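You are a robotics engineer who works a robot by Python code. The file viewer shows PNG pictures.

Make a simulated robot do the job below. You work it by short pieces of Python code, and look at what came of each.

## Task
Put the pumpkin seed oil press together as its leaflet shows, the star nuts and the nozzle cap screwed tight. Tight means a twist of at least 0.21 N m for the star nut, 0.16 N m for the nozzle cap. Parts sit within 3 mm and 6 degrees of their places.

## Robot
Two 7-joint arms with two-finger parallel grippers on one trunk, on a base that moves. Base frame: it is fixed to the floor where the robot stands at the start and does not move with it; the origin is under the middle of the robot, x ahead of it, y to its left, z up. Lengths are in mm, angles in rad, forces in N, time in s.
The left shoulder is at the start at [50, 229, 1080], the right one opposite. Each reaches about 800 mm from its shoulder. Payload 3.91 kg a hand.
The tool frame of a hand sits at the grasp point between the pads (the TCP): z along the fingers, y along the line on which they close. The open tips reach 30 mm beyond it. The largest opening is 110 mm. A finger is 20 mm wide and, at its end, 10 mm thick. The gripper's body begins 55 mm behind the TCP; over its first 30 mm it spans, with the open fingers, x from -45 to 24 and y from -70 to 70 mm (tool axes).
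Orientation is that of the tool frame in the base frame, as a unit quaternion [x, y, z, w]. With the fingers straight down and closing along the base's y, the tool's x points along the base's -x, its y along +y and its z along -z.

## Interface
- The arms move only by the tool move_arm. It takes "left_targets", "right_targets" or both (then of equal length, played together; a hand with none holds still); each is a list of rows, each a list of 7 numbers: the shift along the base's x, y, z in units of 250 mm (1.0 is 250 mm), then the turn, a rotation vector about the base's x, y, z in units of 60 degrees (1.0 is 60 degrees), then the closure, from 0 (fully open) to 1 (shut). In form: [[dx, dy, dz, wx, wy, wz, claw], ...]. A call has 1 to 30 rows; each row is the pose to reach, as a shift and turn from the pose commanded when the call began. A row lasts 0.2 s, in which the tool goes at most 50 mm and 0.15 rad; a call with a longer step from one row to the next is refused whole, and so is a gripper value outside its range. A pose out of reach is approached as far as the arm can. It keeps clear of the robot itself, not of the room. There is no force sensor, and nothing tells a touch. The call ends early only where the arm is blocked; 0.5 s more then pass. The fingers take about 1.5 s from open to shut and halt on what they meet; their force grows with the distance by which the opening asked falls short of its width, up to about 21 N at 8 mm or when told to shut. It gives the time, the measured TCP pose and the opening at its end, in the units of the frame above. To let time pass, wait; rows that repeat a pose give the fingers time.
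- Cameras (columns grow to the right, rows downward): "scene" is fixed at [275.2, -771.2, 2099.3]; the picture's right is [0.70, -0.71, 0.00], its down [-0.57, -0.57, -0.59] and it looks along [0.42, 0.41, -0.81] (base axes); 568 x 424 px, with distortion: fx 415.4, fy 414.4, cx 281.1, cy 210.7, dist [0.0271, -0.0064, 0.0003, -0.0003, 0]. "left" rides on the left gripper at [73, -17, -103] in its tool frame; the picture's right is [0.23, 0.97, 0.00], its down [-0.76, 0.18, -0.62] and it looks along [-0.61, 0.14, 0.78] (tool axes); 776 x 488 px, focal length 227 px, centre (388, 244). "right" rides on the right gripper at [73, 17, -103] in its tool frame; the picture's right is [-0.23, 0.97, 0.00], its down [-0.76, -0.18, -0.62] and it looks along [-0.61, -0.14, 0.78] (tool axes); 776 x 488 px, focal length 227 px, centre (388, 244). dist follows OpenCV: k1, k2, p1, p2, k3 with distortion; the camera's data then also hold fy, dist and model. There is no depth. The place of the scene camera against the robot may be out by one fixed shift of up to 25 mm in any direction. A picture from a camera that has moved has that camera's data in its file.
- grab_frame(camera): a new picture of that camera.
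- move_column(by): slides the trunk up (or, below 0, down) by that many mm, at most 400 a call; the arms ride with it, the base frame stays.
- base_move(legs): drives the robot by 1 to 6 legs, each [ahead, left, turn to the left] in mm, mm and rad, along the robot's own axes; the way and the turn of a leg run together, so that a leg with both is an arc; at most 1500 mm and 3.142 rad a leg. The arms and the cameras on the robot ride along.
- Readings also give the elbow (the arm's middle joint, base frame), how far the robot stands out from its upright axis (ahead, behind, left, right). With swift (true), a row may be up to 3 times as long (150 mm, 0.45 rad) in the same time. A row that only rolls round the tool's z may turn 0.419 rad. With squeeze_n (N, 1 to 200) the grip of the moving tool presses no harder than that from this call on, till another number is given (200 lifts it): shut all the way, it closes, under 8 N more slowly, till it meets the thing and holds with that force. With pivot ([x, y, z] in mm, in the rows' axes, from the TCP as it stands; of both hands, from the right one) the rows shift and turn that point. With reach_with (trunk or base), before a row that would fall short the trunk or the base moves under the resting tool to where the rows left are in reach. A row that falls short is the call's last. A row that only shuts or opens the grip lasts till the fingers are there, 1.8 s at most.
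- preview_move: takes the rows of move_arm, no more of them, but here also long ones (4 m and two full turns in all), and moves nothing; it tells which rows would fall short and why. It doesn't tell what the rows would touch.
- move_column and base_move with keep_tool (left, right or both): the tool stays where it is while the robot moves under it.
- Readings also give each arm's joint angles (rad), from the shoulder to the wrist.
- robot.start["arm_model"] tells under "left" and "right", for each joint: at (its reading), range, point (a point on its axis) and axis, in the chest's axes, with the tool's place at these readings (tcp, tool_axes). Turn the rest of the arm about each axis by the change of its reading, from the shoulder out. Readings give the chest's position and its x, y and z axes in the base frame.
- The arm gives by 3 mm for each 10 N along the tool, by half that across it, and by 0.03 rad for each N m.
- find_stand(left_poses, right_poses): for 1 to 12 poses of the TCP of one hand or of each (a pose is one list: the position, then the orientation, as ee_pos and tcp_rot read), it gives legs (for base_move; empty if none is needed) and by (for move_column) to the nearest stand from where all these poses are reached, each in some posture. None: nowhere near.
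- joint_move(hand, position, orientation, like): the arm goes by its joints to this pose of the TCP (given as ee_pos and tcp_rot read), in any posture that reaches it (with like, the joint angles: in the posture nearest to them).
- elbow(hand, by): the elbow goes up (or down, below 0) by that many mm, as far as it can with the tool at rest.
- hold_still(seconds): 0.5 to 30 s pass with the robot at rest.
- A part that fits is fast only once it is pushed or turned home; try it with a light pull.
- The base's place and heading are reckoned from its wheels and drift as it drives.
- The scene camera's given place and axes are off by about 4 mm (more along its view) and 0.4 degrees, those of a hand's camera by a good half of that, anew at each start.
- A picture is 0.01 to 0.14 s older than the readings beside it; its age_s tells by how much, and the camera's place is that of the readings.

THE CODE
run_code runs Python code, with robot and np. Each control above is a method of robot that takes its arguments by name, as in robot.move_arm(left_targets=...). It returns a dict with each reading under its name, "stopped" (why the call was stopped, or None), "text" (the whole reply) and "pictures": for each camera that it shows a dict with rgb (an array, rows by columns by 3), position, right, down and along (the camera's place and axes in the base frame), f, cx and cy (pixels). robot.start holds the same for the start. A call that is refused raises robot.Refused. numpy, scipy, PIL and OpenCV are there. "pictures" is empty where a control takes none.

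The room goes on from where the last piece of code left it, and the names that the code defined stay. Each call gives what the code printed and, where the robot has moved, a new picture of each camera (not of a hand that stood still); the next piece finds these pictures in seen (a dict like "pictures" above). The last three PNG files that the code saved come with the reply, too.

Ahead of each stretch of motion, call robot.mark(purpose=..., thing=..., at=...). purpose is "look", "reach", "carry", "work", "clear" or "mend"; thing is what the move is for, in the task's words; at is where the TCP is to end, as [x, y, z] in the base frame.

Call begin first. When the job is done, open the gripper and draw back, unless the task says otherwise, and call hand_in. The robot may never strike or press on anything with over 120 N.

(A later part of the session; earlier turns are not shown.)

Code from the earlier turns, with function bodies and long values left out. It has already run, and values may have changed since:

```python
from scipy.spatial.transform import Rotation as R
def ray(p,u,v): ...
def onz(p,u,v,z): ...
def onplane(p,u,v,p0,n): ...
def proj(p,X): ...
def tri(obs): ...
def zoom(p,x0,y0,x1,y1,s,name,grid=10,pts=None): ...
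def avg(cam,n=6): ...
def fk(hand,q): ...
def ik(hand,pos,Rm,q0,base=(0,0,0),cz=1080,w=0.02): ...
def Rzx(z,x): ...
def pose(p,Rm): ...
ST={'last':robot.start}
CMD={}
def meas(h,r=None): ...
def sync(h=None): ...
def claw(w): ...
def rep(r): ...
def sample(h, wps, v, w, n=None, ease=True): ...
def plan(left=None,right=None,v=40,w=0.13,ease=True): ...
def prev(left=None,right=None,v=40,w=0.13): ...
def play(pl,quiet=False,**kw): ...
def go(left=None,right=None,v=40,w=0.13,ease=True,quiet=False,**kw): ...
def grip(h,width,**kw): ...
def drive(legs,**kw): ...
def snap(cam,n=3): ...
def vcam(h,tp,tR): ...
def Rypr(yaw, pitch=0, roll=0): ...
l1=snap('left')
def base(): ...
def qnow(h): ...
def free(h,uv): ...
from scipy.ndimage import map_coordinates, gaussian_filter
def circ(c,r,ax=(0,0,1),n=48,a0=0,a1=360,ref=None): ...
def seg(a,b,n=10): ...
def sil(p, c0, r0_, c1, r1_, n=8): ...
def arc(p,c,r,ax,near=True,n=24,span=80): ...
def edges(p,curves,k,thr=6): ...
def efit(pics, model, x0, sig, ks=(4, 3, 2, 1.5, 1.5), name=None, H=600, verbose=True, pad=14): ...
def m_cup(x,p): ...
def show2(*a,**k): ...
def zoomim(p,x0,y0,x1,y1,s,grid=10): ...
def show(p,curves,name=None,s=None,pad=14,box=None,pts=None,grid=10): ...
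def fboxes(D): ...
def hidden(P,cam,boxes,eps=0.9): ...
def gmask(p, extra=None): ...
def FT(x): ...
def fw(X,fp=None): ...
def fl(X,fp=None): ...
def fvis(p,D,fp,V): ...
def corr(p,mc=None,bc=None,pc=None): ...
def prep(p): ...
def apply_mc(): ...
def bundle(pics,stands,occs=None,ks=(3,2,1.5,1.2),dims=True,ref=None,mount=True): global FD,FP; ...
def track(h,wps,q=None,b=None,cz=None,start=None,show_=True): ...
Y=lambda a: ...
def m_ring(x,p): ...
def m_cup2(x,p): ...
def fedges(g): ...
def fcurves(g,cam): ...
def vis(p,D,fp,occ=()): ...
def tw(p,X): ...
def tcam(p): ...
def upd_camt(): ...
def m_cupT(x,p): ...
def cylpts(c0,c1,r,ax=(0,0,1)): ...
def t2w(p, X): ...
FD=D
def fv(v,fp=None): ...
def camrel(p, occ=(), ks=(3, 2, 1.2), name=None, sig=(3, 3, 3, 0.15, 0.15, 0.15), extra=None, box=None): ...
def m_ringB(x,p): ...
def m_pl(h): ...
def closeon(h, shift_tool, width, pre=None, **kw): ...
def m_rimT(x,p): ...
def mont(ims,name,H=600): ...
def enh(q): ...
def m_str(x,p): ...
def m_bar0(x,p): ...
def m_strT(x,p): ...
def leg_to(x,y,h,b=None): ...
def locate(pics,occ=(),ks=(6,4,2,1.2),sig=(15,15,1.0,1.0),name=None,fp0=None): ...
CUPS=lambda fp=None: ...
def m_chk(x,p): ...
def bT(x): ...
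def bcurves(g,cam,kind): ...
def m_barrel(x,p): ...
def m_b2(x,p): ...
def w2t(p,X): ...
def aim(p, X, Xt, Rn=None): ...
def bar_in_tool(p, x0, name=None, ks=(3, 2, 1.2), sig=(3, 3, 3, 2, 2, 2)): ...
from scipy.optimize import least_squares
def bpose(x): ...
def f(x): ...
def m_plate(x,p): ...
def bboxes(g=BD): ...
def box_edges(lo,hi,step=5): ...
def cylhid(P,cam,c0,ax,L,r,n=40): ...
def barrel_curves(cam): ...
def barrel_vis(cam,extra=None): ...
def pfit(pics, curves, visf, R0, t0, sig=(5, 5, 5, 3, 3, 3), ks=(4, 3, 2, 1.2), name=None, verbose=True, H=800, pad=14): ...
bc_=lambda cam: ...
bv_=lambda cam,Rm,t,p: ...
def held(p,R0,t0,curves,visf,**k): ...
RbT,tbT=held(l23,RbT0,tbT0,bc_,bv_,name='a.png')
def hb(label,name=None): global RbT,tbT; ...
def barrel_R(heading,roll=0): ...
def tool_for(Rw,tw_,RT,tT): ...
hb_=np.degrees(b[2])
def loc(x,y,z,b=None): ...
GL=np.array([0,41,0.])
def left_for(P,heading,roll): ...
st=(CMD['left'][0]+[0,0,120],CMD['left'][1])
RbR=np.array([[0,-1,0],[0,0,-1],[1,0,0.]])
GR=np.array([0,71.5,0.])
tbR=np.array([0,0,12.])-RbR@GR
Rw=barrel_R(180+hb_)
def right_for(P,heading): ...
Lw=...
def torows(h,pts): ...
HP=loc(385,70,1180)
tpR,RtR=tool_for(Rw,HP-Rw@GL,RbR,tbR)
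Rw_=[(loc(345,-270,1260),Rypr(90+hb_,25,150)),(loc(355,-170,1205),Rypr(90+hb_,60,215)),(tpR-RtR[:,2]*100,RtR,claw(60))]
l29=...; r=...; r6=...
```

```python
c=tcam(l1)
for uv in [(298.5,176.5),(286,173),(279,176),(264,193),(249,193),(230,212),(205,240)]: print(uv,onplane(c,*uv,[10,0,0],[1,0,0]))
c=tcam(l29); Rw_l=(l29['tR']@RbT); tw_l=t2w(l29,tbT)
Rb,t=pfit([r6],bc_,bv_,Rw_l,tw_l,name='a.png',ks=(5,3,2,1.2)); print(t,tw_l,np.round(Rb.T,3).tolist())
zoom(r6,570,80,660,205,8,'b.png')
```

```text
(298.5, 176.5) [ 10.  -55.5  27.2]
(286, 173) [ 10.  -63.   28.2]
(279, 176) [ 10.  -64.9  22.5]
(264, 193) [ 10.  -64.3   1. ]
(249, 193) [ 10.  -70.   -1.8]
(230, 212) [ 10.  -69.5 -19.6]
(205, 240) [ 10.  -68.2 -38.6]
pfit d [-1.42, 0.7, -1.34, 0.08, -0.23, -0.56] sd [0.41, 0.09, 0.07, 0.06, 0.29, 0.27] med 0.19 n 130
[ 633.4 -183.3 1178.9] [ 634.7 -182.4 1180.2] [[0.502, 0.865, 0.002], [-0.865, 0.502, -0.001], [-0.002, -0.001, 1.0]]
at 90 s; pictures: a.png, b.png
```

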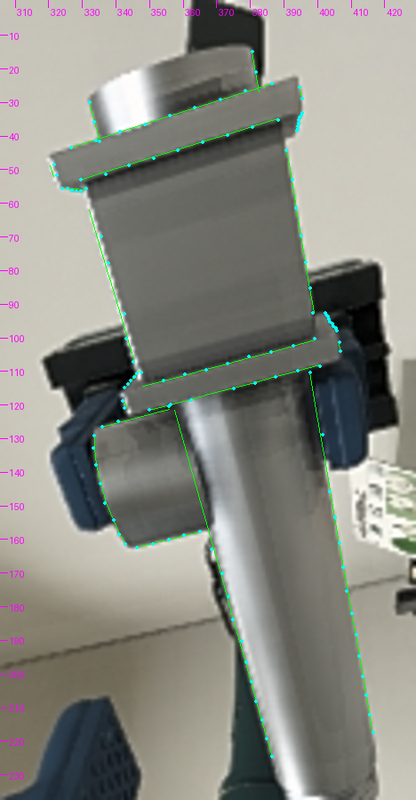

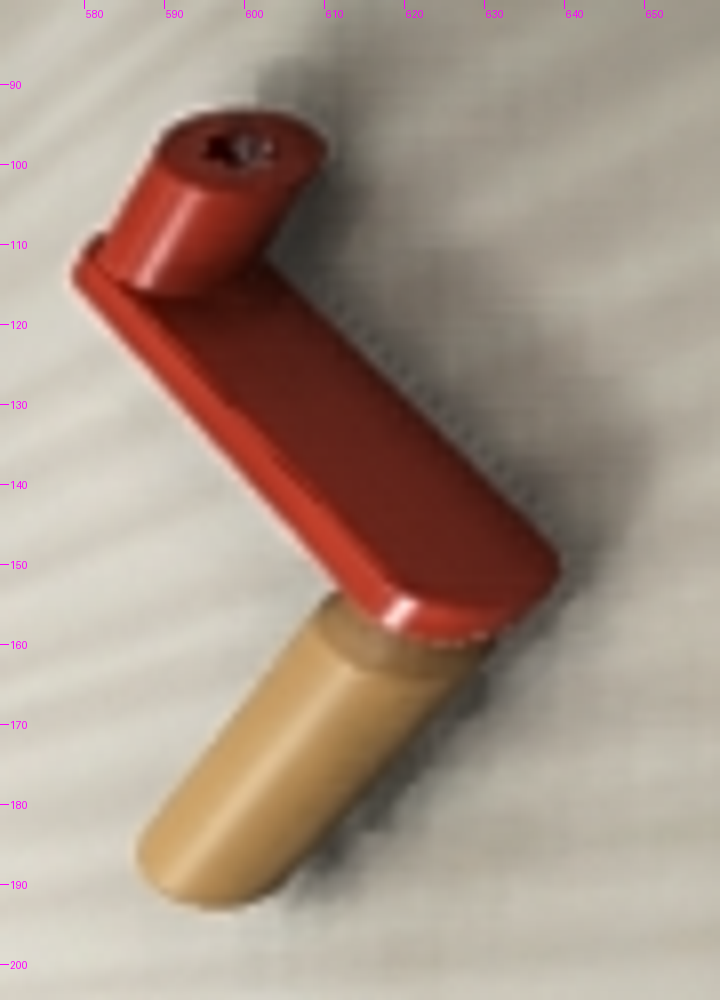

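```python
Rn=Rb@RbR.T
tp=aim(r6,t+Rb@GR,[0,0,4],Rn); print(tp)
robot.mark(purpose='mend',thing='barrel: take it over with the right hand',at=list(tp))
r=prev(right=[(tp,Rn,claw(56))],v=20)
if 'short' not in r['text']:
    go(right=[(tp,Rn,claw(56))],v=20)
    r7=snap('right'); apply_mc()
    RbR2,tbR2=held(r7,RbR,np.array([0,0,4.])-RbR@GR,bc_,bv_,name='a.png'); print(tbR2+RbR2@GR)
```

```text
[ 569.4 -150.1 1179.9]
8 rows: every row is in reach
t 92.5 stopped None base [232.1, -29.3, -0.522] chest z 1254.4
  left [ 612.4 -148.9 1189.5] err [ 1.7  0.4 -0.4] 0.1deg w 55.1 elbow [656.4, 310.2, 1217.3] q [1.326, 1.124, -1.503, 2.066, -0.054, 0.635, -0.138]
  right [ 569.7 -149.6 1181.8] err [0.3 0.5 1.9] 0.2deg w 56.0 elbow [273.5, -536.5, 1212.3] q [1.407, 0.747, -1.651, 2.157, 0.367, 0.168, -0.583]
pfit d [-0.29, -0.06, -0.69, -0.25, -2.55, 0.81] sd [0.18, 0.1, 0.08, 0.08, 0.28, 0.28] med 0.19 n 47
[0.1 1.  2.7]
at 93 s; pictures: scene, right, a.png
```

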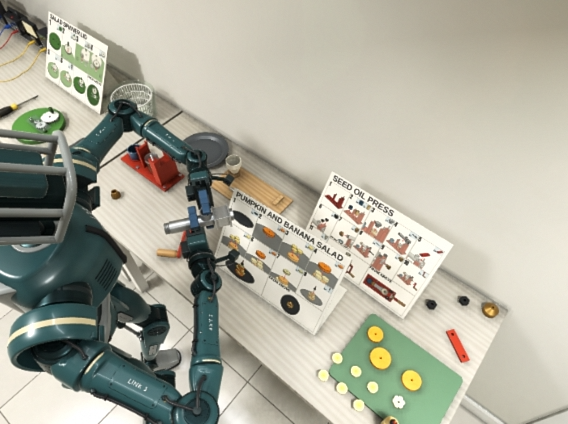

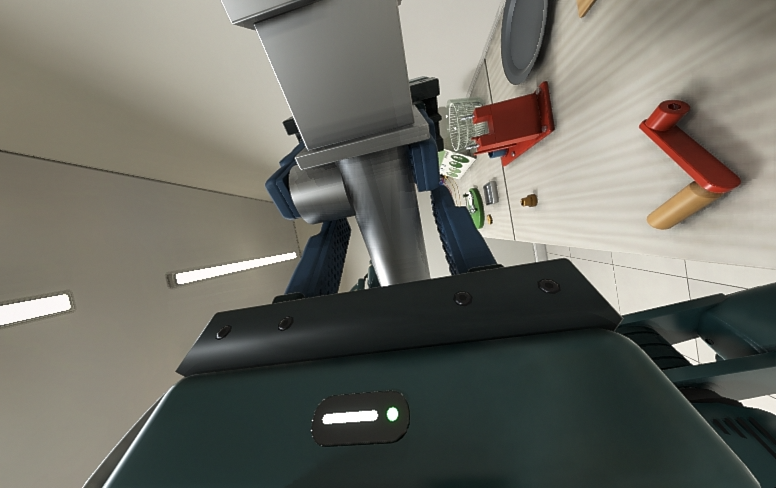

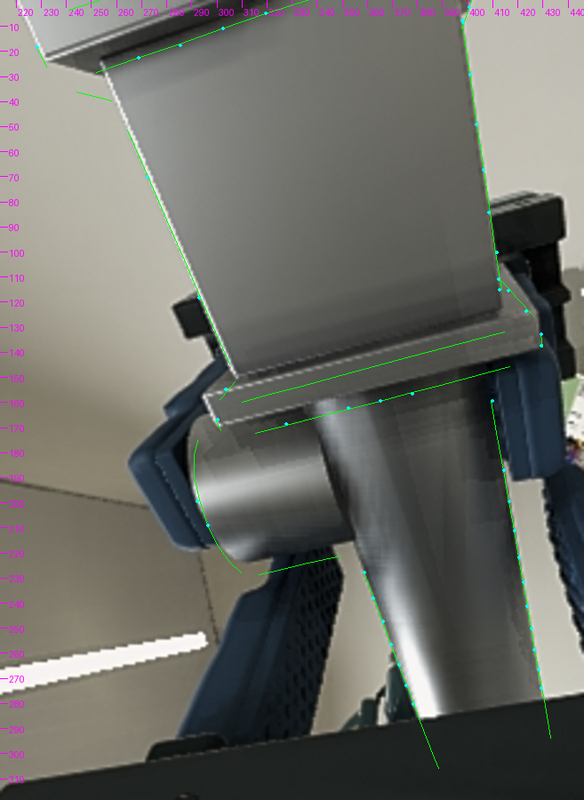

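```python
RbR2,tbR2=held(r7,RbR,np.array([2.5,1,4.])-RbR@GR,bc_,bv_,ks=(7,5,3,2,1.2)); print(tbR2+RbR2@GR)
closeon('right',[0,1.0,0],0)
if 30<ST['last']['right_width']<36:
    r8=snap('right'); apply_mc()
    RbR2,tbR2=held(r8,RbR2,tbR2,bc_,bv_,ks=(5,3,2,1.2),name='a.png'); print(tbR2+RbR2@GR,np.degrees(R.from_matrix(RbR.T@RbR2).as_rotvec()))
    grip('left',70)
    r9=snap('right'); apply_mc()
    RbR2,tbR2=held(r9,RbR2,tbR2,bc_,bv_,ks=(5,3,2,1.2),name='b.png'); print(tbR2+RbR2@GR,np.degrees(R.from_matrix(RbR.T@RbR2).as_rotvec()))
```

```text
pfit d [-0.62, 0.34, -0.36, 0.13, -0.39, 0.67] sd [0.15, 0.09, 0.08, 0.07, 0.29, 0.26] med 0.22 n 73
[2.2 1.2 2.5]
t 93.9 stopped None base [232.1, -29.3, -0.522] chest z 1254.4
  left [ 612.3 -148.6 1189.9] err [ 1.6  0.7 -0. ] 0.1deg w 55.1 elbow [654.1, 309.9, 1217.0] q [1.326, 1.126, -1.503, 2.066, -0.054, 0.637, -0.138]
  right [ 570.  -150.  1179.6] err [0.6 0.1 0.7] 0.2deg w 33.9 elbow [275.1, -538.2, 1213.5] q [1.401, 0.745, -1.651, 2.154, 0.367, 0.168, -0.583]
pfit d [-0.5, 0.94, -0.68, 0.1, 0.65, 0.77] sd [0.17, 0.17, 0.16, 0.17, 0.44, 0.51] med 0.19 n 39
[1.2 1.8 1.1] [0.2 0.3 1.4]
t 94.6 stopped None base [232.1, -29.3, -0.522] chest z 1254.4
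  left [ 612.  -148.1 1192.1] err [1.3 1.2 2.2] 0.1deg w 69.7 elbow [654.1, 309.9, 1217.0] q [1.33, 1.126, -1.501, 2.065, -0.054, 0.639, -0.134]
  right [ 569.4 -150.1 1178.2] err [ 0.  -0.  -0.7] 0.6deg w 33.9 elbow [272.3, -533.1, 1212.3] q [1.401, 0.744, -1.653, 2.155, 0.368, 0.166, -0.581]
pfit d [0.66, 1.79, -0.39, -0.48, 0.63, 4.58] sd [0.19, 0.1, 0.14, 0.16, 0.46, 0.27] med 0.14 n 39
[-0.2  2.7 -4. ] [-0.3  0.9  6. ]
at 95 s; pictures: scene, right, left, a.png, b.png
```

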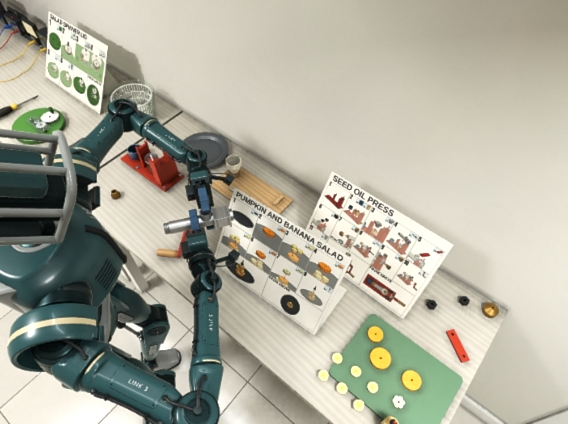

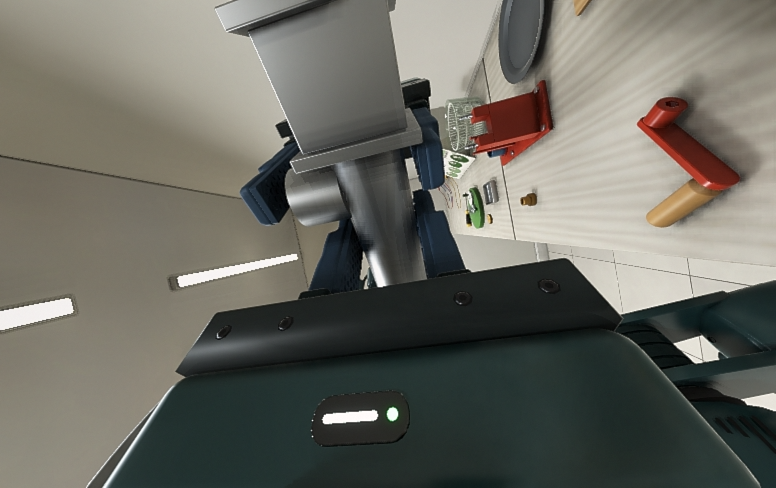

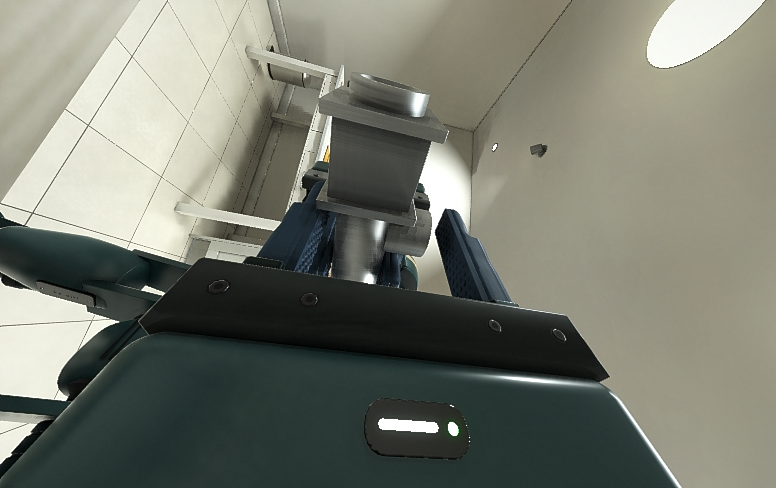

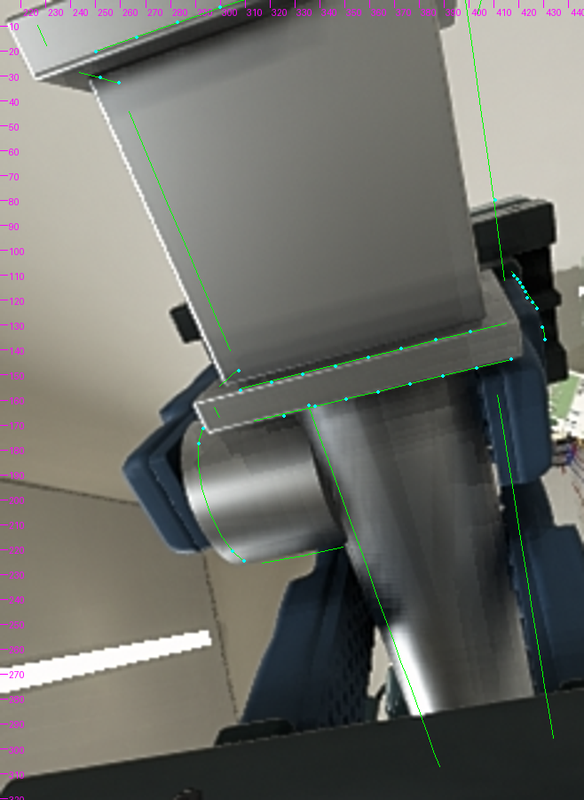

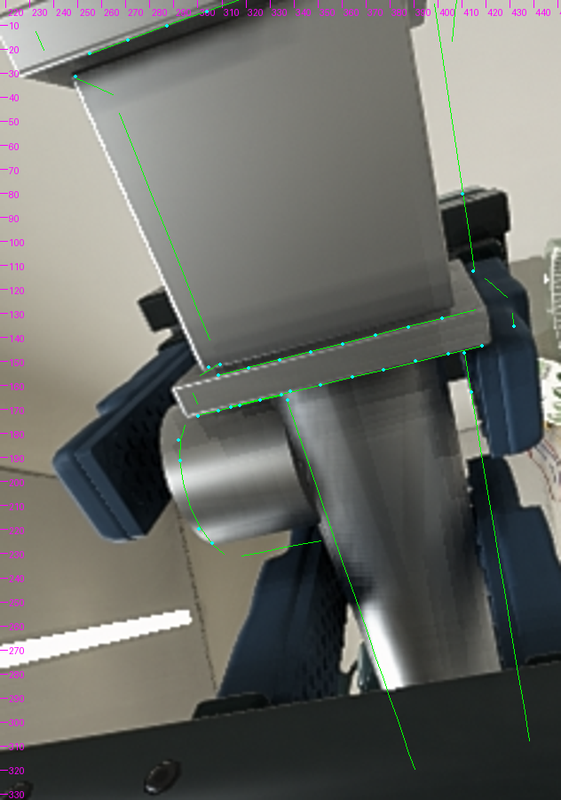

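```python
def escore(p,C):
    if 'gx' not in p:
        sm=gaussian_filter(p['rgb'].astype(float),(1.0,1.0,0)); p['gy'],p['gx']=np.gradient(sm,axis=(0,1))
    tot=0;H,W=p['rgb'].shape[:2]
    for c in C:
        uv=proj(p,c); tg=np.gradient(uv,axis=0); tg/=np.linalg.norm(tg,axis=1)[:,None]+1e-9
        ok=(uv[:,0]>1)&(uv[:,0]<W-2)&(uv[:,1]>1)&(uv[:,1]<H-2); u=uv[ok].round().astype(int); tg=tg[ok]
        g=np.linalg.norm(-p['gx'][u[:,1],u[:,0]]*tg[:,1:2]+p['gy'][u[:,1],u[:,0]]*tg[:,0:1],axis=1)
        if 'mask' in p: g=g*(~p['mask'][u[:,1],u[:,0]])
        tot+=np.minimum(g,15).sum()
    return tot
def coarse(pics,curves,visf,R0,t0,span=5,step=1.25):
    Cs=[]
    for p in pics:
        cam=(p['position']-t0)@R0; Cs.append([c[v]@R0.T for c,v in zip(curves(cam),visf(cam,R0,t0,p)) if v.sum()>=2])
    g=np.arange(-span,span+.01,step); best=(-1,None)
    for d in np.array(np.meshgrid(g,g,g)).reshape(3,-1).T:
        s=sum(escore(p,[c+t0+d for c in C]) for p,C in zip(pics,Cs))
        if s>best[0]: best=(s,d)
    return t0+best[1]
c=tcam(r9); t0=coarse([c],bc_,bv_,RbR,np.array([1.5,-2,2.5])-RbR@GR)
RbR2,tbR2=pfit([c],bc_,bv_,RbR,t0,ks=(3,2,1.5,1.2),name='a.png'); print(tbR2+RbR2@GR,np.degrees(R.from_matrix(RbR.T@RbR2).as_rotvec()))
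robot.mark(purpose='clear',thing='barrel',at=list(loc(400,300,1230)))
Rl=CMD['left'][1]; pL=CMD['left'][0]
Lw=[(pL-Rl[:,2]*70,Rl),(loc(420,260,1240),Rypr(-90+hb_,45,-90-150),claw(80))]
print(np.round(Rypr(-90+hb_,90,-90-180).T,2).tolist(),np.round(Rl.T,2).tolist())
track('left',Lw); r=prev(left=Lw)
```

```text
pfit d [0.29, 0.45, 0.38, 0.0, -0.51, 1.13] sd [0.13, 0.09, 0.06, 0.08, 0.23, 0.28] med 0.22 n 62
[ 1.1 -1.1  2.6] [ 0.  -0.5  1.1]
[[0.87, -0.5, 0.0], [-0.0, -0.0, 1.0], [-0.5, -0.87, -0.0]] [[0.86, -0.5, 0.0], [-0.0, -0.0, 1.0], [-0.5, -0.86, -0.0]]
left [ 645.9  -88.8 1190. ] [1.32, 1.3, -1.49, 2.0, -0.03, 0.88, -0.16] err 0.0 elbow [ 622.3  348.7 1230.2]
left [ 725.8  -13.3 1240. ] [1.77, 1.25, -1.43, 1.75, -0.78, 1.46, 0.06] err 0.0 elbow [ 630.8  338.3 1280. ]
11 rows: every row is in reach
at 95 s; pictures: scene, a.png
```

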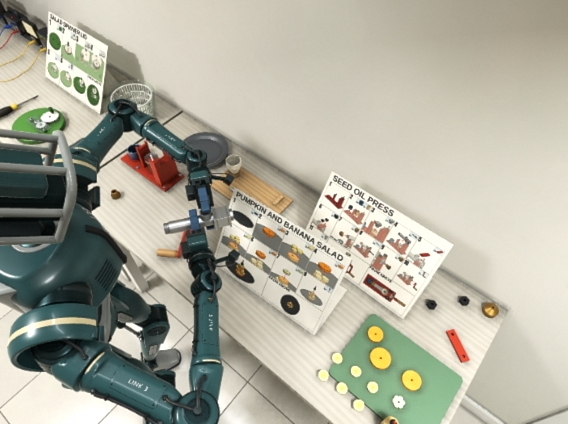

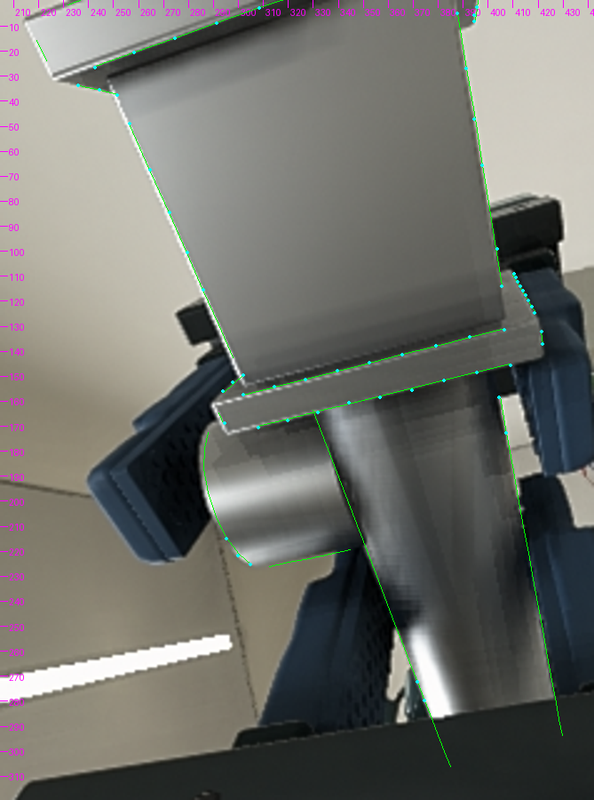

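```python
Lw=[(pL-Rl[:,2]*70,Rl),(loc(440,270,1230),Rypr(-45+hb_,55,90))]
r=prev(left=Lw)
if 'short' not in r['text']:
    go(left=Lw,v=35)
    S3=(95,330,0.1)
    robot.mark(purpose='carry',thing='barrel',at=list(fw([0,71.5,127])))
    drive([leg_to(*S3)])
    l30=snap('left'); r10=snap('right'); apply_mc()
    RbR2,tbR2=held(r10,RbR2,tbR2,bc_,bv_,ks=(3,2,1.2)); print(tbR2+RbR2@GR,np.degrees(R.from_matrix(RbR.T@RbR2).as_rotvec()))
    gmask(l30,CUPS()); FPn=locate([l30],name='a.png')
```

```text
12 rows: every row is in reach
t 98.0 stopped None base [232.1, -29.3, -0.522] chest z 1254.4
  left [ 750.4  -14.1 1228.8] err [ 2.3  0.5 -1.2] 0.3deg w 69.7 elbow [581.4, 398.7, 1264.1] q [1.695, 1.506, -1.391, 2.145, -1.257, 0.869, 1.403]
  right [ 569.9 -149.9 1179.4] err [0.5 0.2 0.5] 0.4deg w 33.9 elbow [272.3, -533.1, 1212.3] q [1.401, 0.744, -1.653, 2.155, 0.368, 0.166, -0.581]
t 101.7 stopped None base [103.4, 329.2, 0.101] chest z 1254.0
  left [ 514.3  637.8 1229.3] err [0. 0. 0.] 0.0deg w 69.7 elbow [135.3, 872.9, 1262.9] q [1.695, 1.508, -1.391, 2.145, -1.255, 0.869, 1.401]
  right [ 448.2  423.1 1179.2] err [0. 0. 0.] 0.0deg w 33.9 elbow [433.9, -63.0, 1214.2] q [1.403, 0.745, -1.653, 2.157, 0.368, 0.166, -0.579]
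pfit d [-0.85, -0.32, 0.04, 0.18, 0.21, -0.44] sd [0.11, 0.09, 0.05, 0.09, 0.17, 0.28] med 0.18 n 66
[ 1.4 -1.4  2.3] [ 0.2 -0.3  0.7]
FP [729.33, 308.12, 852.46, 5.91] med 0.21 n 158
at 102 s; pictures: scene, right, left, a.png
```

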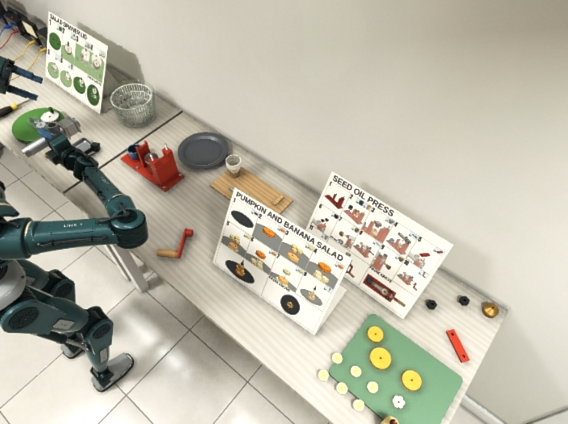

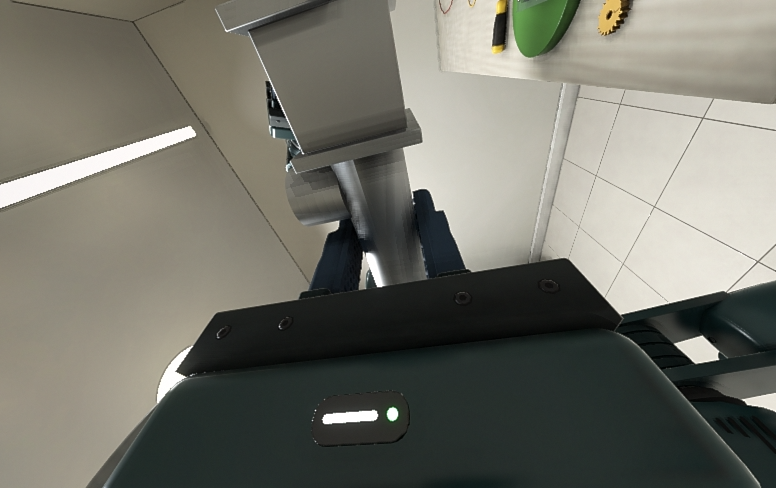

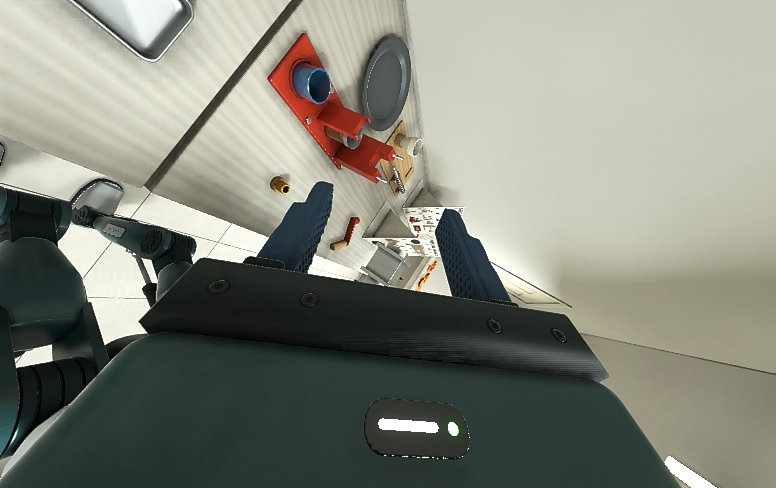

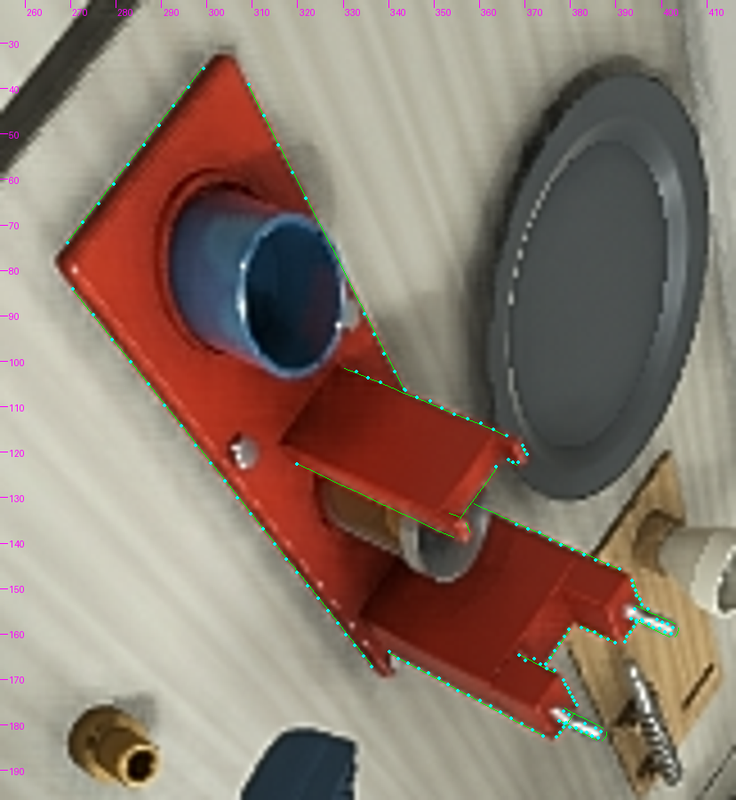

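```python
FP=np.array([728.5,308,853.9,5.8])
def rbar(P,heading):
    return tool_for(barrel_R(heading),np.array(P,float),RbR2,tbR2)
Rw_=[rbar(fw([-120,20,290]),150),rbar(fw([-40,0,240]),108),rbar(fw([0,0,225]),95.8),rbar(fw([0,0,182]),95.8)+(None,15)]
track('right',Rw_)
r=prev(right=Rw_,v=28,w=0.11)
if 'short' not in r['text']:
    go(right=Rw_,v=28,w=0.11); r11=snap('right'); l31=snap('left'); apply_mc()
```

```text
right [ 542.8  350.2 1142.5] [0.78, 0.85, -1.11, 2.24, 0.01, -0.33, -0.53] err 0.0 elbow [ 356.6  -97.7 1104.7]
right [ 664.   372.6 1092.5] [0.61, 0.29, -0.98, 1.83, -0.62, -0.93, -0.42] err 0.0 elbow [ 363.7   52.  1012.3]
right [ 718.8  380.3 1077.5] [0.68, 0.11, -0.96, 1.51, -0.78, -1.01, -0.3] err 0.0 elbow [ 381.   108.4 1020.5]
right [ 718.8  380.3 1034.5] [0.64, 0.11, -0.99, 1.42, -0.89, -0.97, -0.17] err 0.0 elbow [ 371.2  108.8 1012.2]
20 rows: every row is in reach
t 106.1 stopped None base [103.3, 329.3, 0.101] chest z 1254.5
  left [ 514.8  637.7 1229.1] err [ 0.5 -0.1 -0.2] 0.0deg w 69.7 elbow [138.5, 872.8, 1263.2] q [1.695, 1.508, -1.391, 2.145, -1.255, 0.869, 1.401]
  right [ 718.4  381.4 1033.5] err [-0.4  1.1 -1. ] 0.6deg w 34.1 elbow [342.7, 133.6, 990.9] q [0.515, 0.017, -0.801, 1.429, -0.991, -0.843, -0.279]
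at 106 s; pictures: scene, right
```

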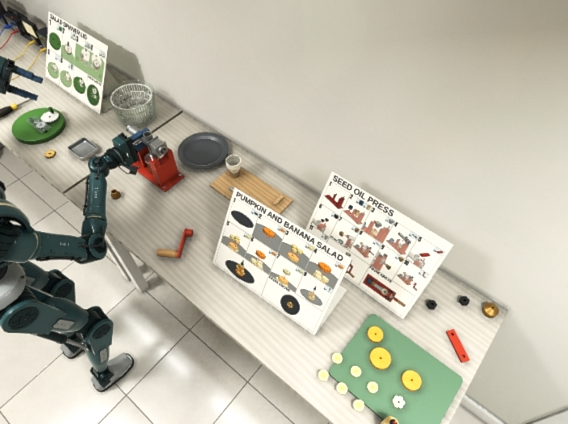

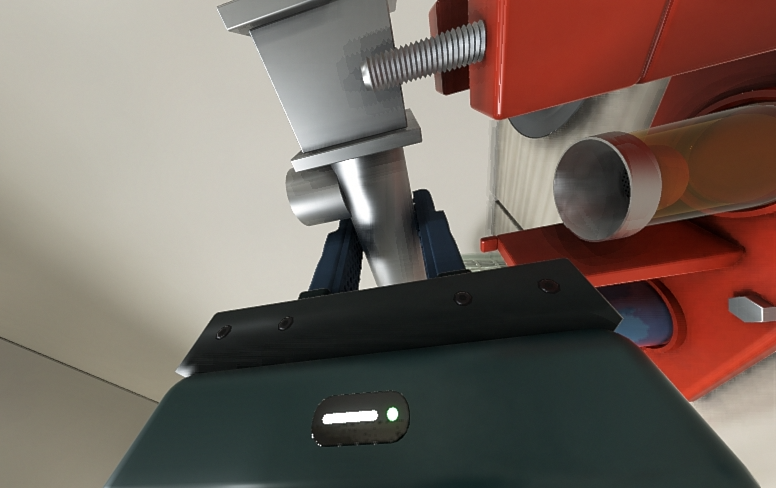

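```python
FD['rs']=3.85
def bhull(Rm,t): return [np.array([[a,u,h] for a in(-24,24) for u in(-31,23) for h in (-24,24)])@Rm.T+t, cylpts([0,22,0],[0,153,0],17.5,(0,1,0))@Rm.T+t, cylpts([0,42,0],[0,42,38],15.5)@Rm.T+t]
def barrel_vs_frame(p,RT,tT,name=None,ks=(6,4,2,1.2)):
    gmask(p); pm=dict(p); 
    def bv2(cam,Rm,t,pp):
        Rw_,tw_=p['tR']@Rm,t2w(p,t)
        return barrel_vis(cam,lambda c: hidden(fl(c@Rw_.T+tw_),fl(p['position']),fboxes(FD)+[((s*34-5,-5,135),(s*34+5,5,173)) for s in (-1,1)],-0.5))
    RT,tT=pfit([tcam(p)],bc_,bv2,RT,tT,ks=(3,2,1.2))
    Rw_,tw_=p['tR']@RT,t2w(p,tT); o=fl(tw_)
    occ=[(o+[-20,-18,-20],o+[20,18,20]),(o+[-24,17,-24],o+[24,23,24]),(o+[-24,-23,-24],o+[24,-17,24]),(o+[-15,23,-15],o+[15,153,15]),((-22,47,8),(22,92,78)),((-25,161,8),(25,211,52))]
    q=camrel(p,occ=occ,ks=ks,name=name,sig=(3,3,3,.3,.3,.3))
    o=fl(t2w(q,tT)); n=fl(t2w(q,tT+RT@[0,114,0])); tp_=fl(t2w(q,tT+RT@[0,0,100]))
    print('block',np.round(o,2).tolist(),'tube at small post',np.round(n,2).tolist(),'roll deg %.2f'%np.degrees((tp_[0]-o[0])/100))
    return RT,tT,o,n
RbR2,tbR2,o,n=barrel_vs_frame(r11,RbR2,tbR2,'a.png')
Rw2,tw2=r11['tR']@RbR2,t2w(r11,tbR2)
gmask(l31,CUPS()+bhull(Rw2,tw2)); q=camrel(l31); q=dict(q); gmask(q)
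Rw3,tw3=pfit([q],bc_,bv_,Rw2,tw2,name='b.png',ks=(3,2,1.2),sig=(2,2,2,.5,.5,.5)); print(fl(tw3),fl(tw3+Rw3@[0,114,0]))
```

```text
pfit d [1.06, 0.15, -0.07, 0.0, 0.06, 0.74] sd [0.14, 0.08, 0.05, 0.09, 0.18, 0.26] med 0.24 n 64
camrel shift [ 2.2 -0.6 -0.2] rot [0.05, 0.46, -0.09] sd [0.17, 0.33, 0.3] med 0.23 n 43
block [3.26, 1.89, 178.85] tube at small post [1.62, 115.88, 179.33] roll deg 0.40
camrel shift [-0.4 -0.9 -0.3] rot [0.02, -0.01, 0.08] sd [1.4, 1.48, 1.53] med 0.14 n 69
pfit d [0.06, -1.14, -0.82, 0.32, 0.19, 0.04] sd [0.65, 1.56, 0.76, 0.29, 0.39, 0.3] med 0.38 n 133
[  1.1   1.4 178.8] [ -0.8 115.4 180.7]
at 106 s; pictures: a.png, b.png
```

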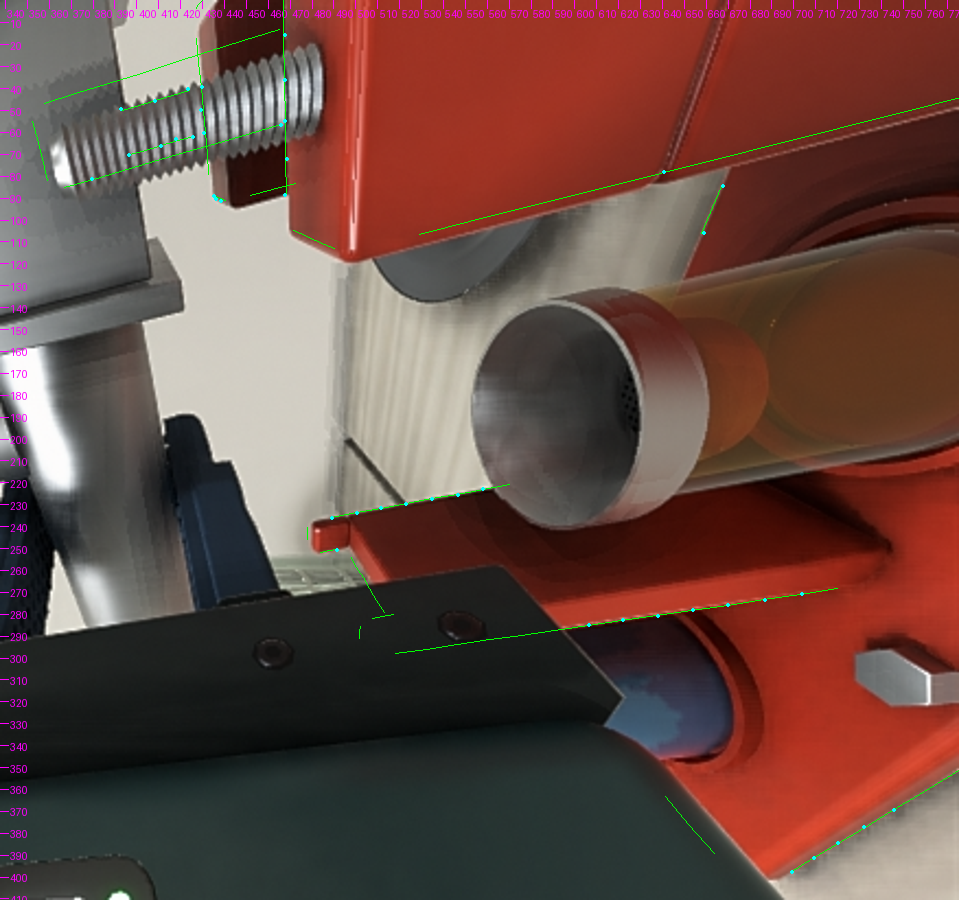

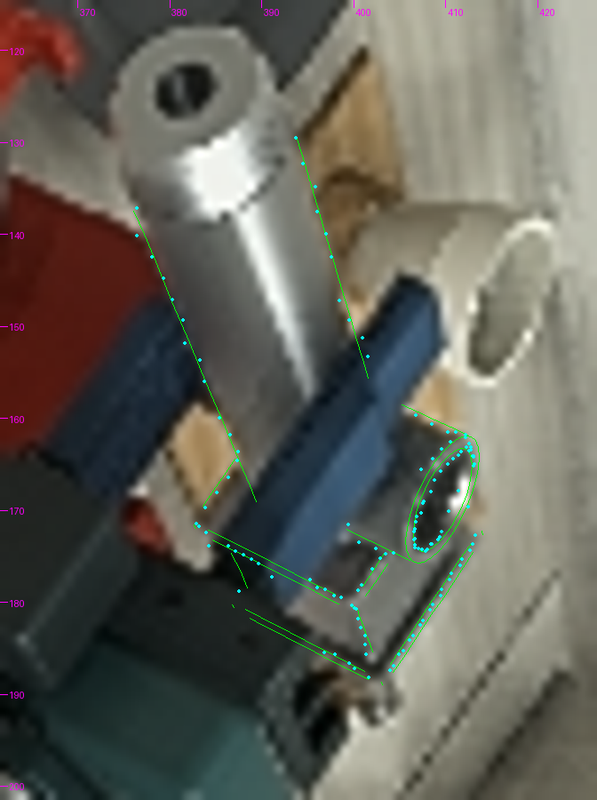

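```python
def camrel(p,occ=(),ks=(3,2,1.2),name=None,sig=(3,3,3,.2,.2,.2),extra=None,box=None,span=0,skip=(),verbose=True):
    prep(p); x=np.zeros(6)
    def VV(q):
        V=vis(q,FD,FP,occ)
        for i in skip: V[i]=V[i]&False
        return V
    if span:
        q=corr(p); C=fvis(q,FD,FP,VV(q))+(extra(q) if extra else []); g=np.arange(-span,span+.01,1.0); best=(-1,None); escore(p,C[:1]); q['gx'],q['gy']=p['gx'],p['gy']
        M=np.array([q['right'],q['down'],q['along']]).T
        for d in np.array(np.meshgrid(g,g,g)).reshape(3,-1).T:
            s=escore(q,[c-M@d for c in C])*(1-0.002*d@d)
            if s>best[0]: best=(s,d)
        x[:3]=best[1]
    for k in ks:
        q=corr(p,pc=x); V=VV(q); E=edges(q,fvis(q,FD,FP,V)+(extra(q) if extra else []),k,8)
        def rs(x):
            q=corr(p,pc=x); return (((proj(q,np.vstack(fvis(q,FD,FP,V)+(extra(q) if extra else [])))-E[0])*E[1]).sum(1))[E[2]]
        def f(x):
            r=rs(x)/max(0.4,k/4); return np.r_[np.sign(r)*np.sqrt(np.log1p(r*r))*0.7,x/np.array(sig)]
        s=least_squares(f,x); x=s.x
    q=corr(p,pc=x); sd=np.sqrt(np.diag(np.linalg.inv(s.jac.T@s.jac)))
    if verbose: print('camrel shift',q['position']-p['position'],'rot',np.round(x[3:],2).tolist(),'sd',np.round(sd[:3],2).tolist(),'med %.2f n %d'%(np.median(np.abs(rs(x))),E[2].sum()))
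    if name: show(q,fvis(q,FD,FP,V)+(extra(q) if extra else []),name,pts=E[0][E[2]],box=box)
    return q
NE=len(fedges(FD)); STUDS=list(range(NE,NE+6))
def barrel_vs_frame(p,RT,tT,name=None,ks=(4,3,2,1.5),span=4):
    gmask(p)
    def bv2(cam,Rm,t,pp):
        Rw_,tw_=p['tR']@Rm,t2w(p,t)
        return barrel_vis(cam,lambda c: hidden(fl(c@Rw_.T+tw_),fl(p['position']),fboxes(FD)+[((s*34-5,-5,135),(s*34+5,5,173)) for s in (-1,1)],-0.5))
    RT,tT=pfit([tcam(p)],bc_,bv2,RT,tT,ks=(3,2,1.2))
    Rw_,tw_=p['tR']@RT,t2w(p,tT); o=fl(tw_)
    occ=[(o+[-20,-18,-20],o+[20,18,20]),(o+[-24,17,-24],o+[24,23,24]),(o+[-24,-23,-24],o+[24,-17,24]),(o+[-15,23,-15],o+[15,153,15]),((-22,47,8),(22,92,78)),((-25,161,8),(25,211,52)),((-38,-4,139),(-30,4,170))]
    q=camrel(p,occ=occ,ks=ks,name=name,sig=(3,3,3,.25,.25,.25),span=span,skip=STUDS,extra=lambda q:[circ(fw([-0.3,70.3,77.8]),25.9,n=24,a0=70,a1=290,ref=q['position']-fw([0,70,0]))])
    o=fl(t2w(q,tT)); n=fl(t2w(q,tT+RT@[0,114,0])); tp_=fl(t2w(q,tT+RT@[0,0,100]))
    print('block',np.round(o,2).tolist(),'tube at small post',np.round(n,2).tolist(),'roll deg %.2f'%np.degrees((tp_[0]-o[0])/100))
    return RT,tT,o,n,q
RbR2,tbR2,o,n,q=barrel_vs_frame(r11,RbR2,tbR2,'a.png')
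print(fl(onplane(q,363.5,74,fw([-33.8,0,0]),fv([1,0,0]))))
```

```text
pfit d [0.01, 0.0, 0.0, -0.0, -0.0, 0.02] sd [0.14, 0.08, 0.05, 0.09, 0.18, 0.27] med 0.25 n 64
camrel shift [ 0.  -2.2  0.2] rot [0.11, 0.02, -0.28] sd [0.17, 0.17, 0.19] med 0.16 n 73
block [0.81, 0.16, 180.13] tube at small post [-0.55, 114.15, 180.83] roll deg -0.04
[-33.8  -0.2 169.6]
at 106 s; pictures: a.png
```

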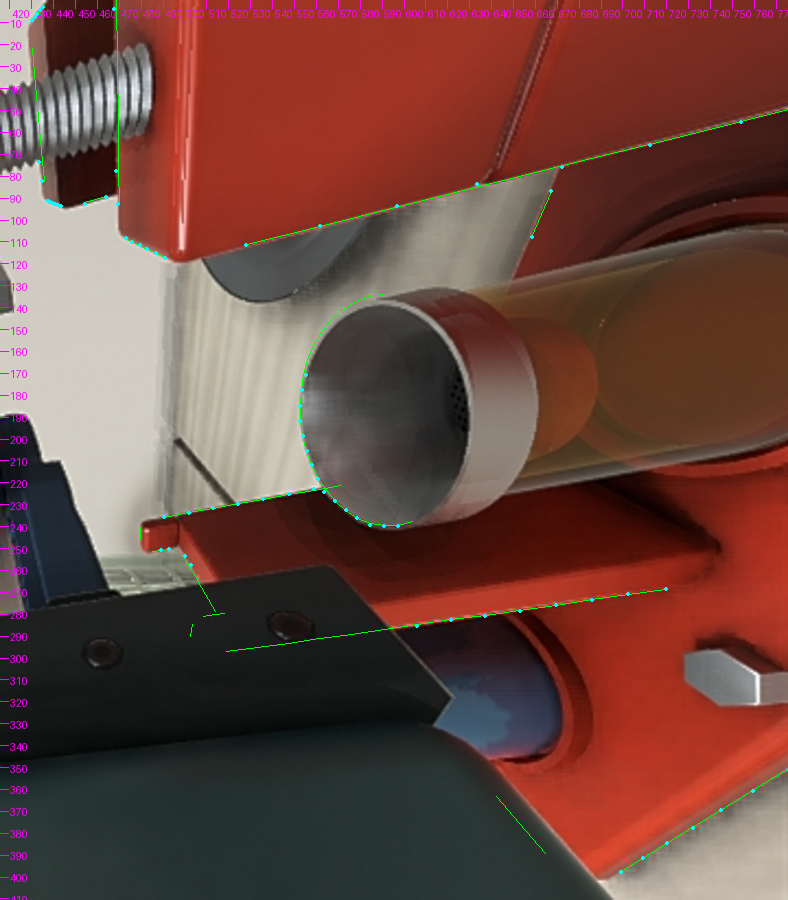

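```python
def shift_about(h,pivot,dt,rv_deg=(0,0,0)):
    p0,R0,_=CMD[h]; Rr=R.from_rotvec(np.radians(rv_deg)).as_matrix()
    return (np.array(pivot)+Rr@(p0-np.array(pivot))+np.array(dt),Rr@R0)
go(right=[shift_about('right',fw(o),fv([-0.7,-0.1,167-o[2]]),fv([-0.3,0,-0.55]))],v=8)
r12=snap('right'); apply_mc(); RbR2,tbR2,o,n,q=barrel_vs_frame(r12,RbR2,tbR2,'a.png')
if abs(o[0])<1.6 and abs(o[1])<1.6:
    tgt=shift_about('right',fw(o),fv([-o[0],-o[1],0]))
    go(right=[(tgt[0]+[0,0,-2],None,None,2),(tgt[0]+[0,0,145-o[2]],None)],v=6)
    r13=snap('right'); apply_mc(); RbR2,tbR2,o,n,q=barrel_vs_frame(r13,RbR2,tbR2,'a.png')
```

```text
t 107.1 stopped None base [103.3, 329.3, 0.101] chest z 1254.5
  left [ 514.8  637.7 1229.1] err [ 0.5 -0.1 -0.2] 0.0deg w 69.7 elbow [138.5, 872.8, 1263.2] q [1.695, 1.508, -1.391, 2.145, -1.255, 0.869, 1.401]
  right [ 719.1  378.5 1017.2] err [ 0.3 -1.7 -3.8] 0.7deg w 34.1 elbow [338.2, 132.3, 991.3] q [0.506, 0.014, -0.806, 1.393, -1.031, -0.836, -0.234]
pfit d [-0.26, -0.06, -0.01, 0.04, -0.04, -0.39] sd [0.14, 0.08, 0.05, 0.09, 0.18, 0.26] med 0.19 n 67
camrel shift [ 1.7 -2.1 -0. ] rot [0.06, 0.02, -0.21] sd [0.16, 0.17, 0.21] med 0.23 n 65
block [0.48, -1.28, 166.27] tube at small post [0.82, 112.72, 166.53] roll deg 0.19
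t 108.8 stopped None base [103.3, 329.3, 0.101] chest z 1254.5
  left [ 514.8  637.6 1229.1] err [ 0.5 -0.2 -0.2] 0.0deg w 69.7 elbow [138.5, 872.8, 1263.2] q [1.695, 1.508, -1.391, 2.145, -1.255, 0.869, 1.401]
  right [719.1 381.  999. ] err [ 0.9 -0.4 -0.7] 0.5deg w 33.8 elbow [335.7, 135.5, 989.2] q [0.497, 0.005, -0.819, 1.332, -1.101, -0.82, -0.15]
pfit d [0.24, -0.14, 0.26, -0.19, -0.4, -0.19] sd [0.2, 0.11, 0.12, 0.11, 0.42, 0.35] med 0.15 n 39
camrel shift [ 1.3 -1.2 -0.2] rot [0.02, -0.05, -0.0] sd [0.25, 0.29, 0.47] med 0.13 n 45
block [0.97, 0.29, 146.36] tube at small post [1.68, 114.29, 146.42] roll deg -0.26
at 109 s; pictures: scene, right, a.png
```

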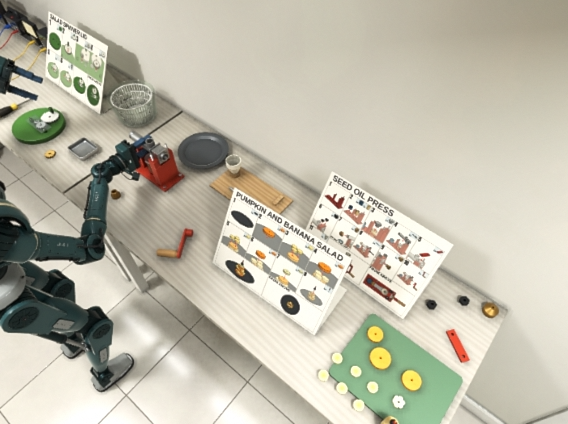

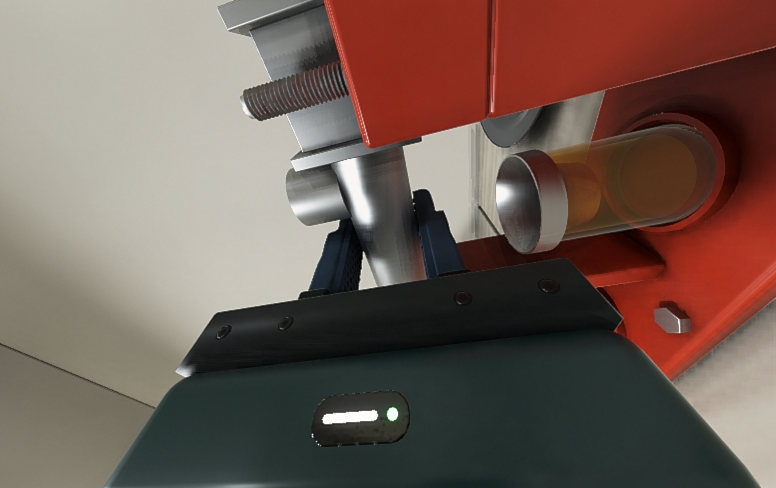

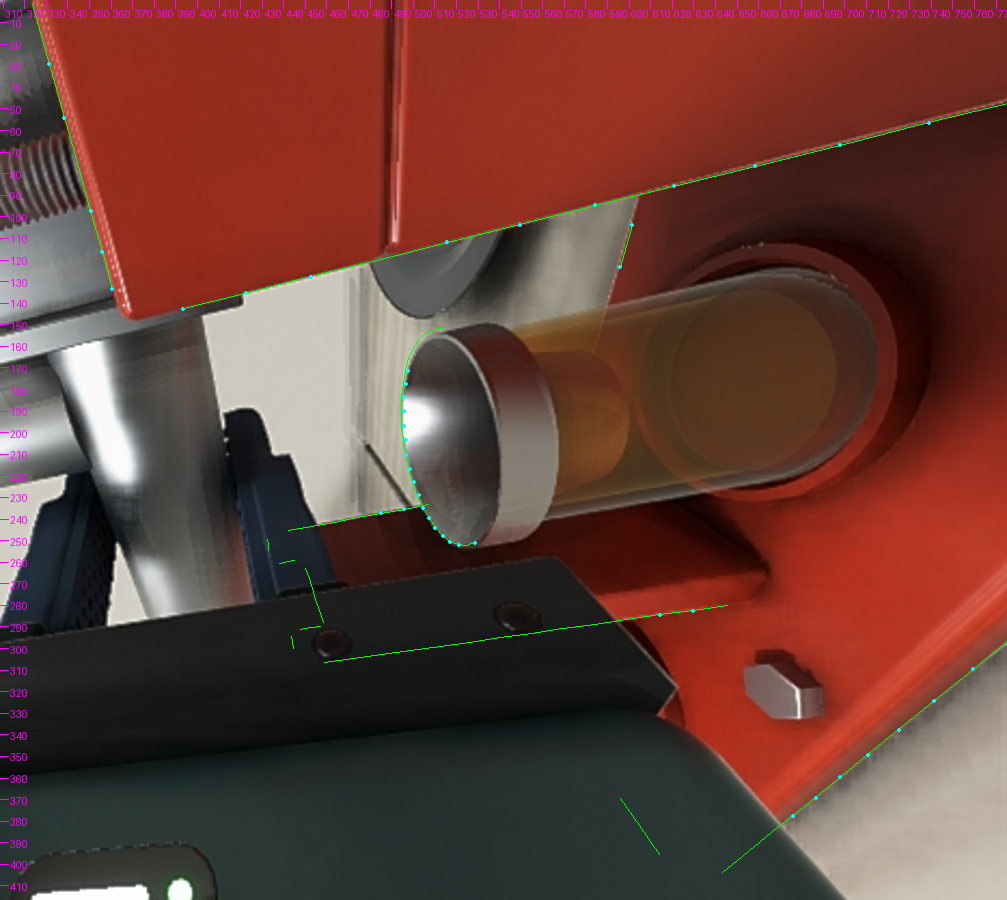

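```python
tgt=shift_about('right',fw(o),fv([-0.9,-0.2,0]),(0,0,0.3))
go(right=[(tgt[0]+[0,0,-4],tgt[1]),(tgt[0]+[0,0,125.2-o[2]],None)],v=6)
r14=snap('right'); apply_mc(); RbR2,tbR2,o,n,q=barrel_vs_frame(r14,RbR2,tbR2,'a.png')
l32=snap('left'); apply_mc(); zoom(l32,320,100,420,200,9,'b.png')
```

```text
t 110.1 stopped None base [103.3, 329.3, 0.101] chest z 1254.6
  left [ 514.4  637.4 1229.4] err [ 0.1 -0.4  0.1] 0.1deg w 69.7 elbow [138.5, 872.8, 1263.2] q [1.695, 1.508, -1.391, 2.145, -1.255, 0.869, 1.401]
  right [717.2 381.3 979.4] err [0.2 0.2 0.8] 0.5deg w 33.8 elbow [334.1, 135.4, 989.0] q [0.489, 0.005, -0.836, 1.276, -1.173, -0.806, -0.059]
pfit d [1.23, -0.04, 0.29, -0.27, -0.14, 1.08] sd [0.32, 0.15, 0.15, 0.14, 0.47, 0.38] med 0.21 n 28
camrel shift [ 1.9 -1.8 -0.4] rot [0.08, 0.05, -0.04] sd [0.42, 0.18, 0.39] med 0.11 n 43
block [0.79, 0.03, 128.47] tube at small post [-1.08, 114.01, 127.72] roll deg -0.76
at 110 s; pictures: scene, right, a.png, b.png
```

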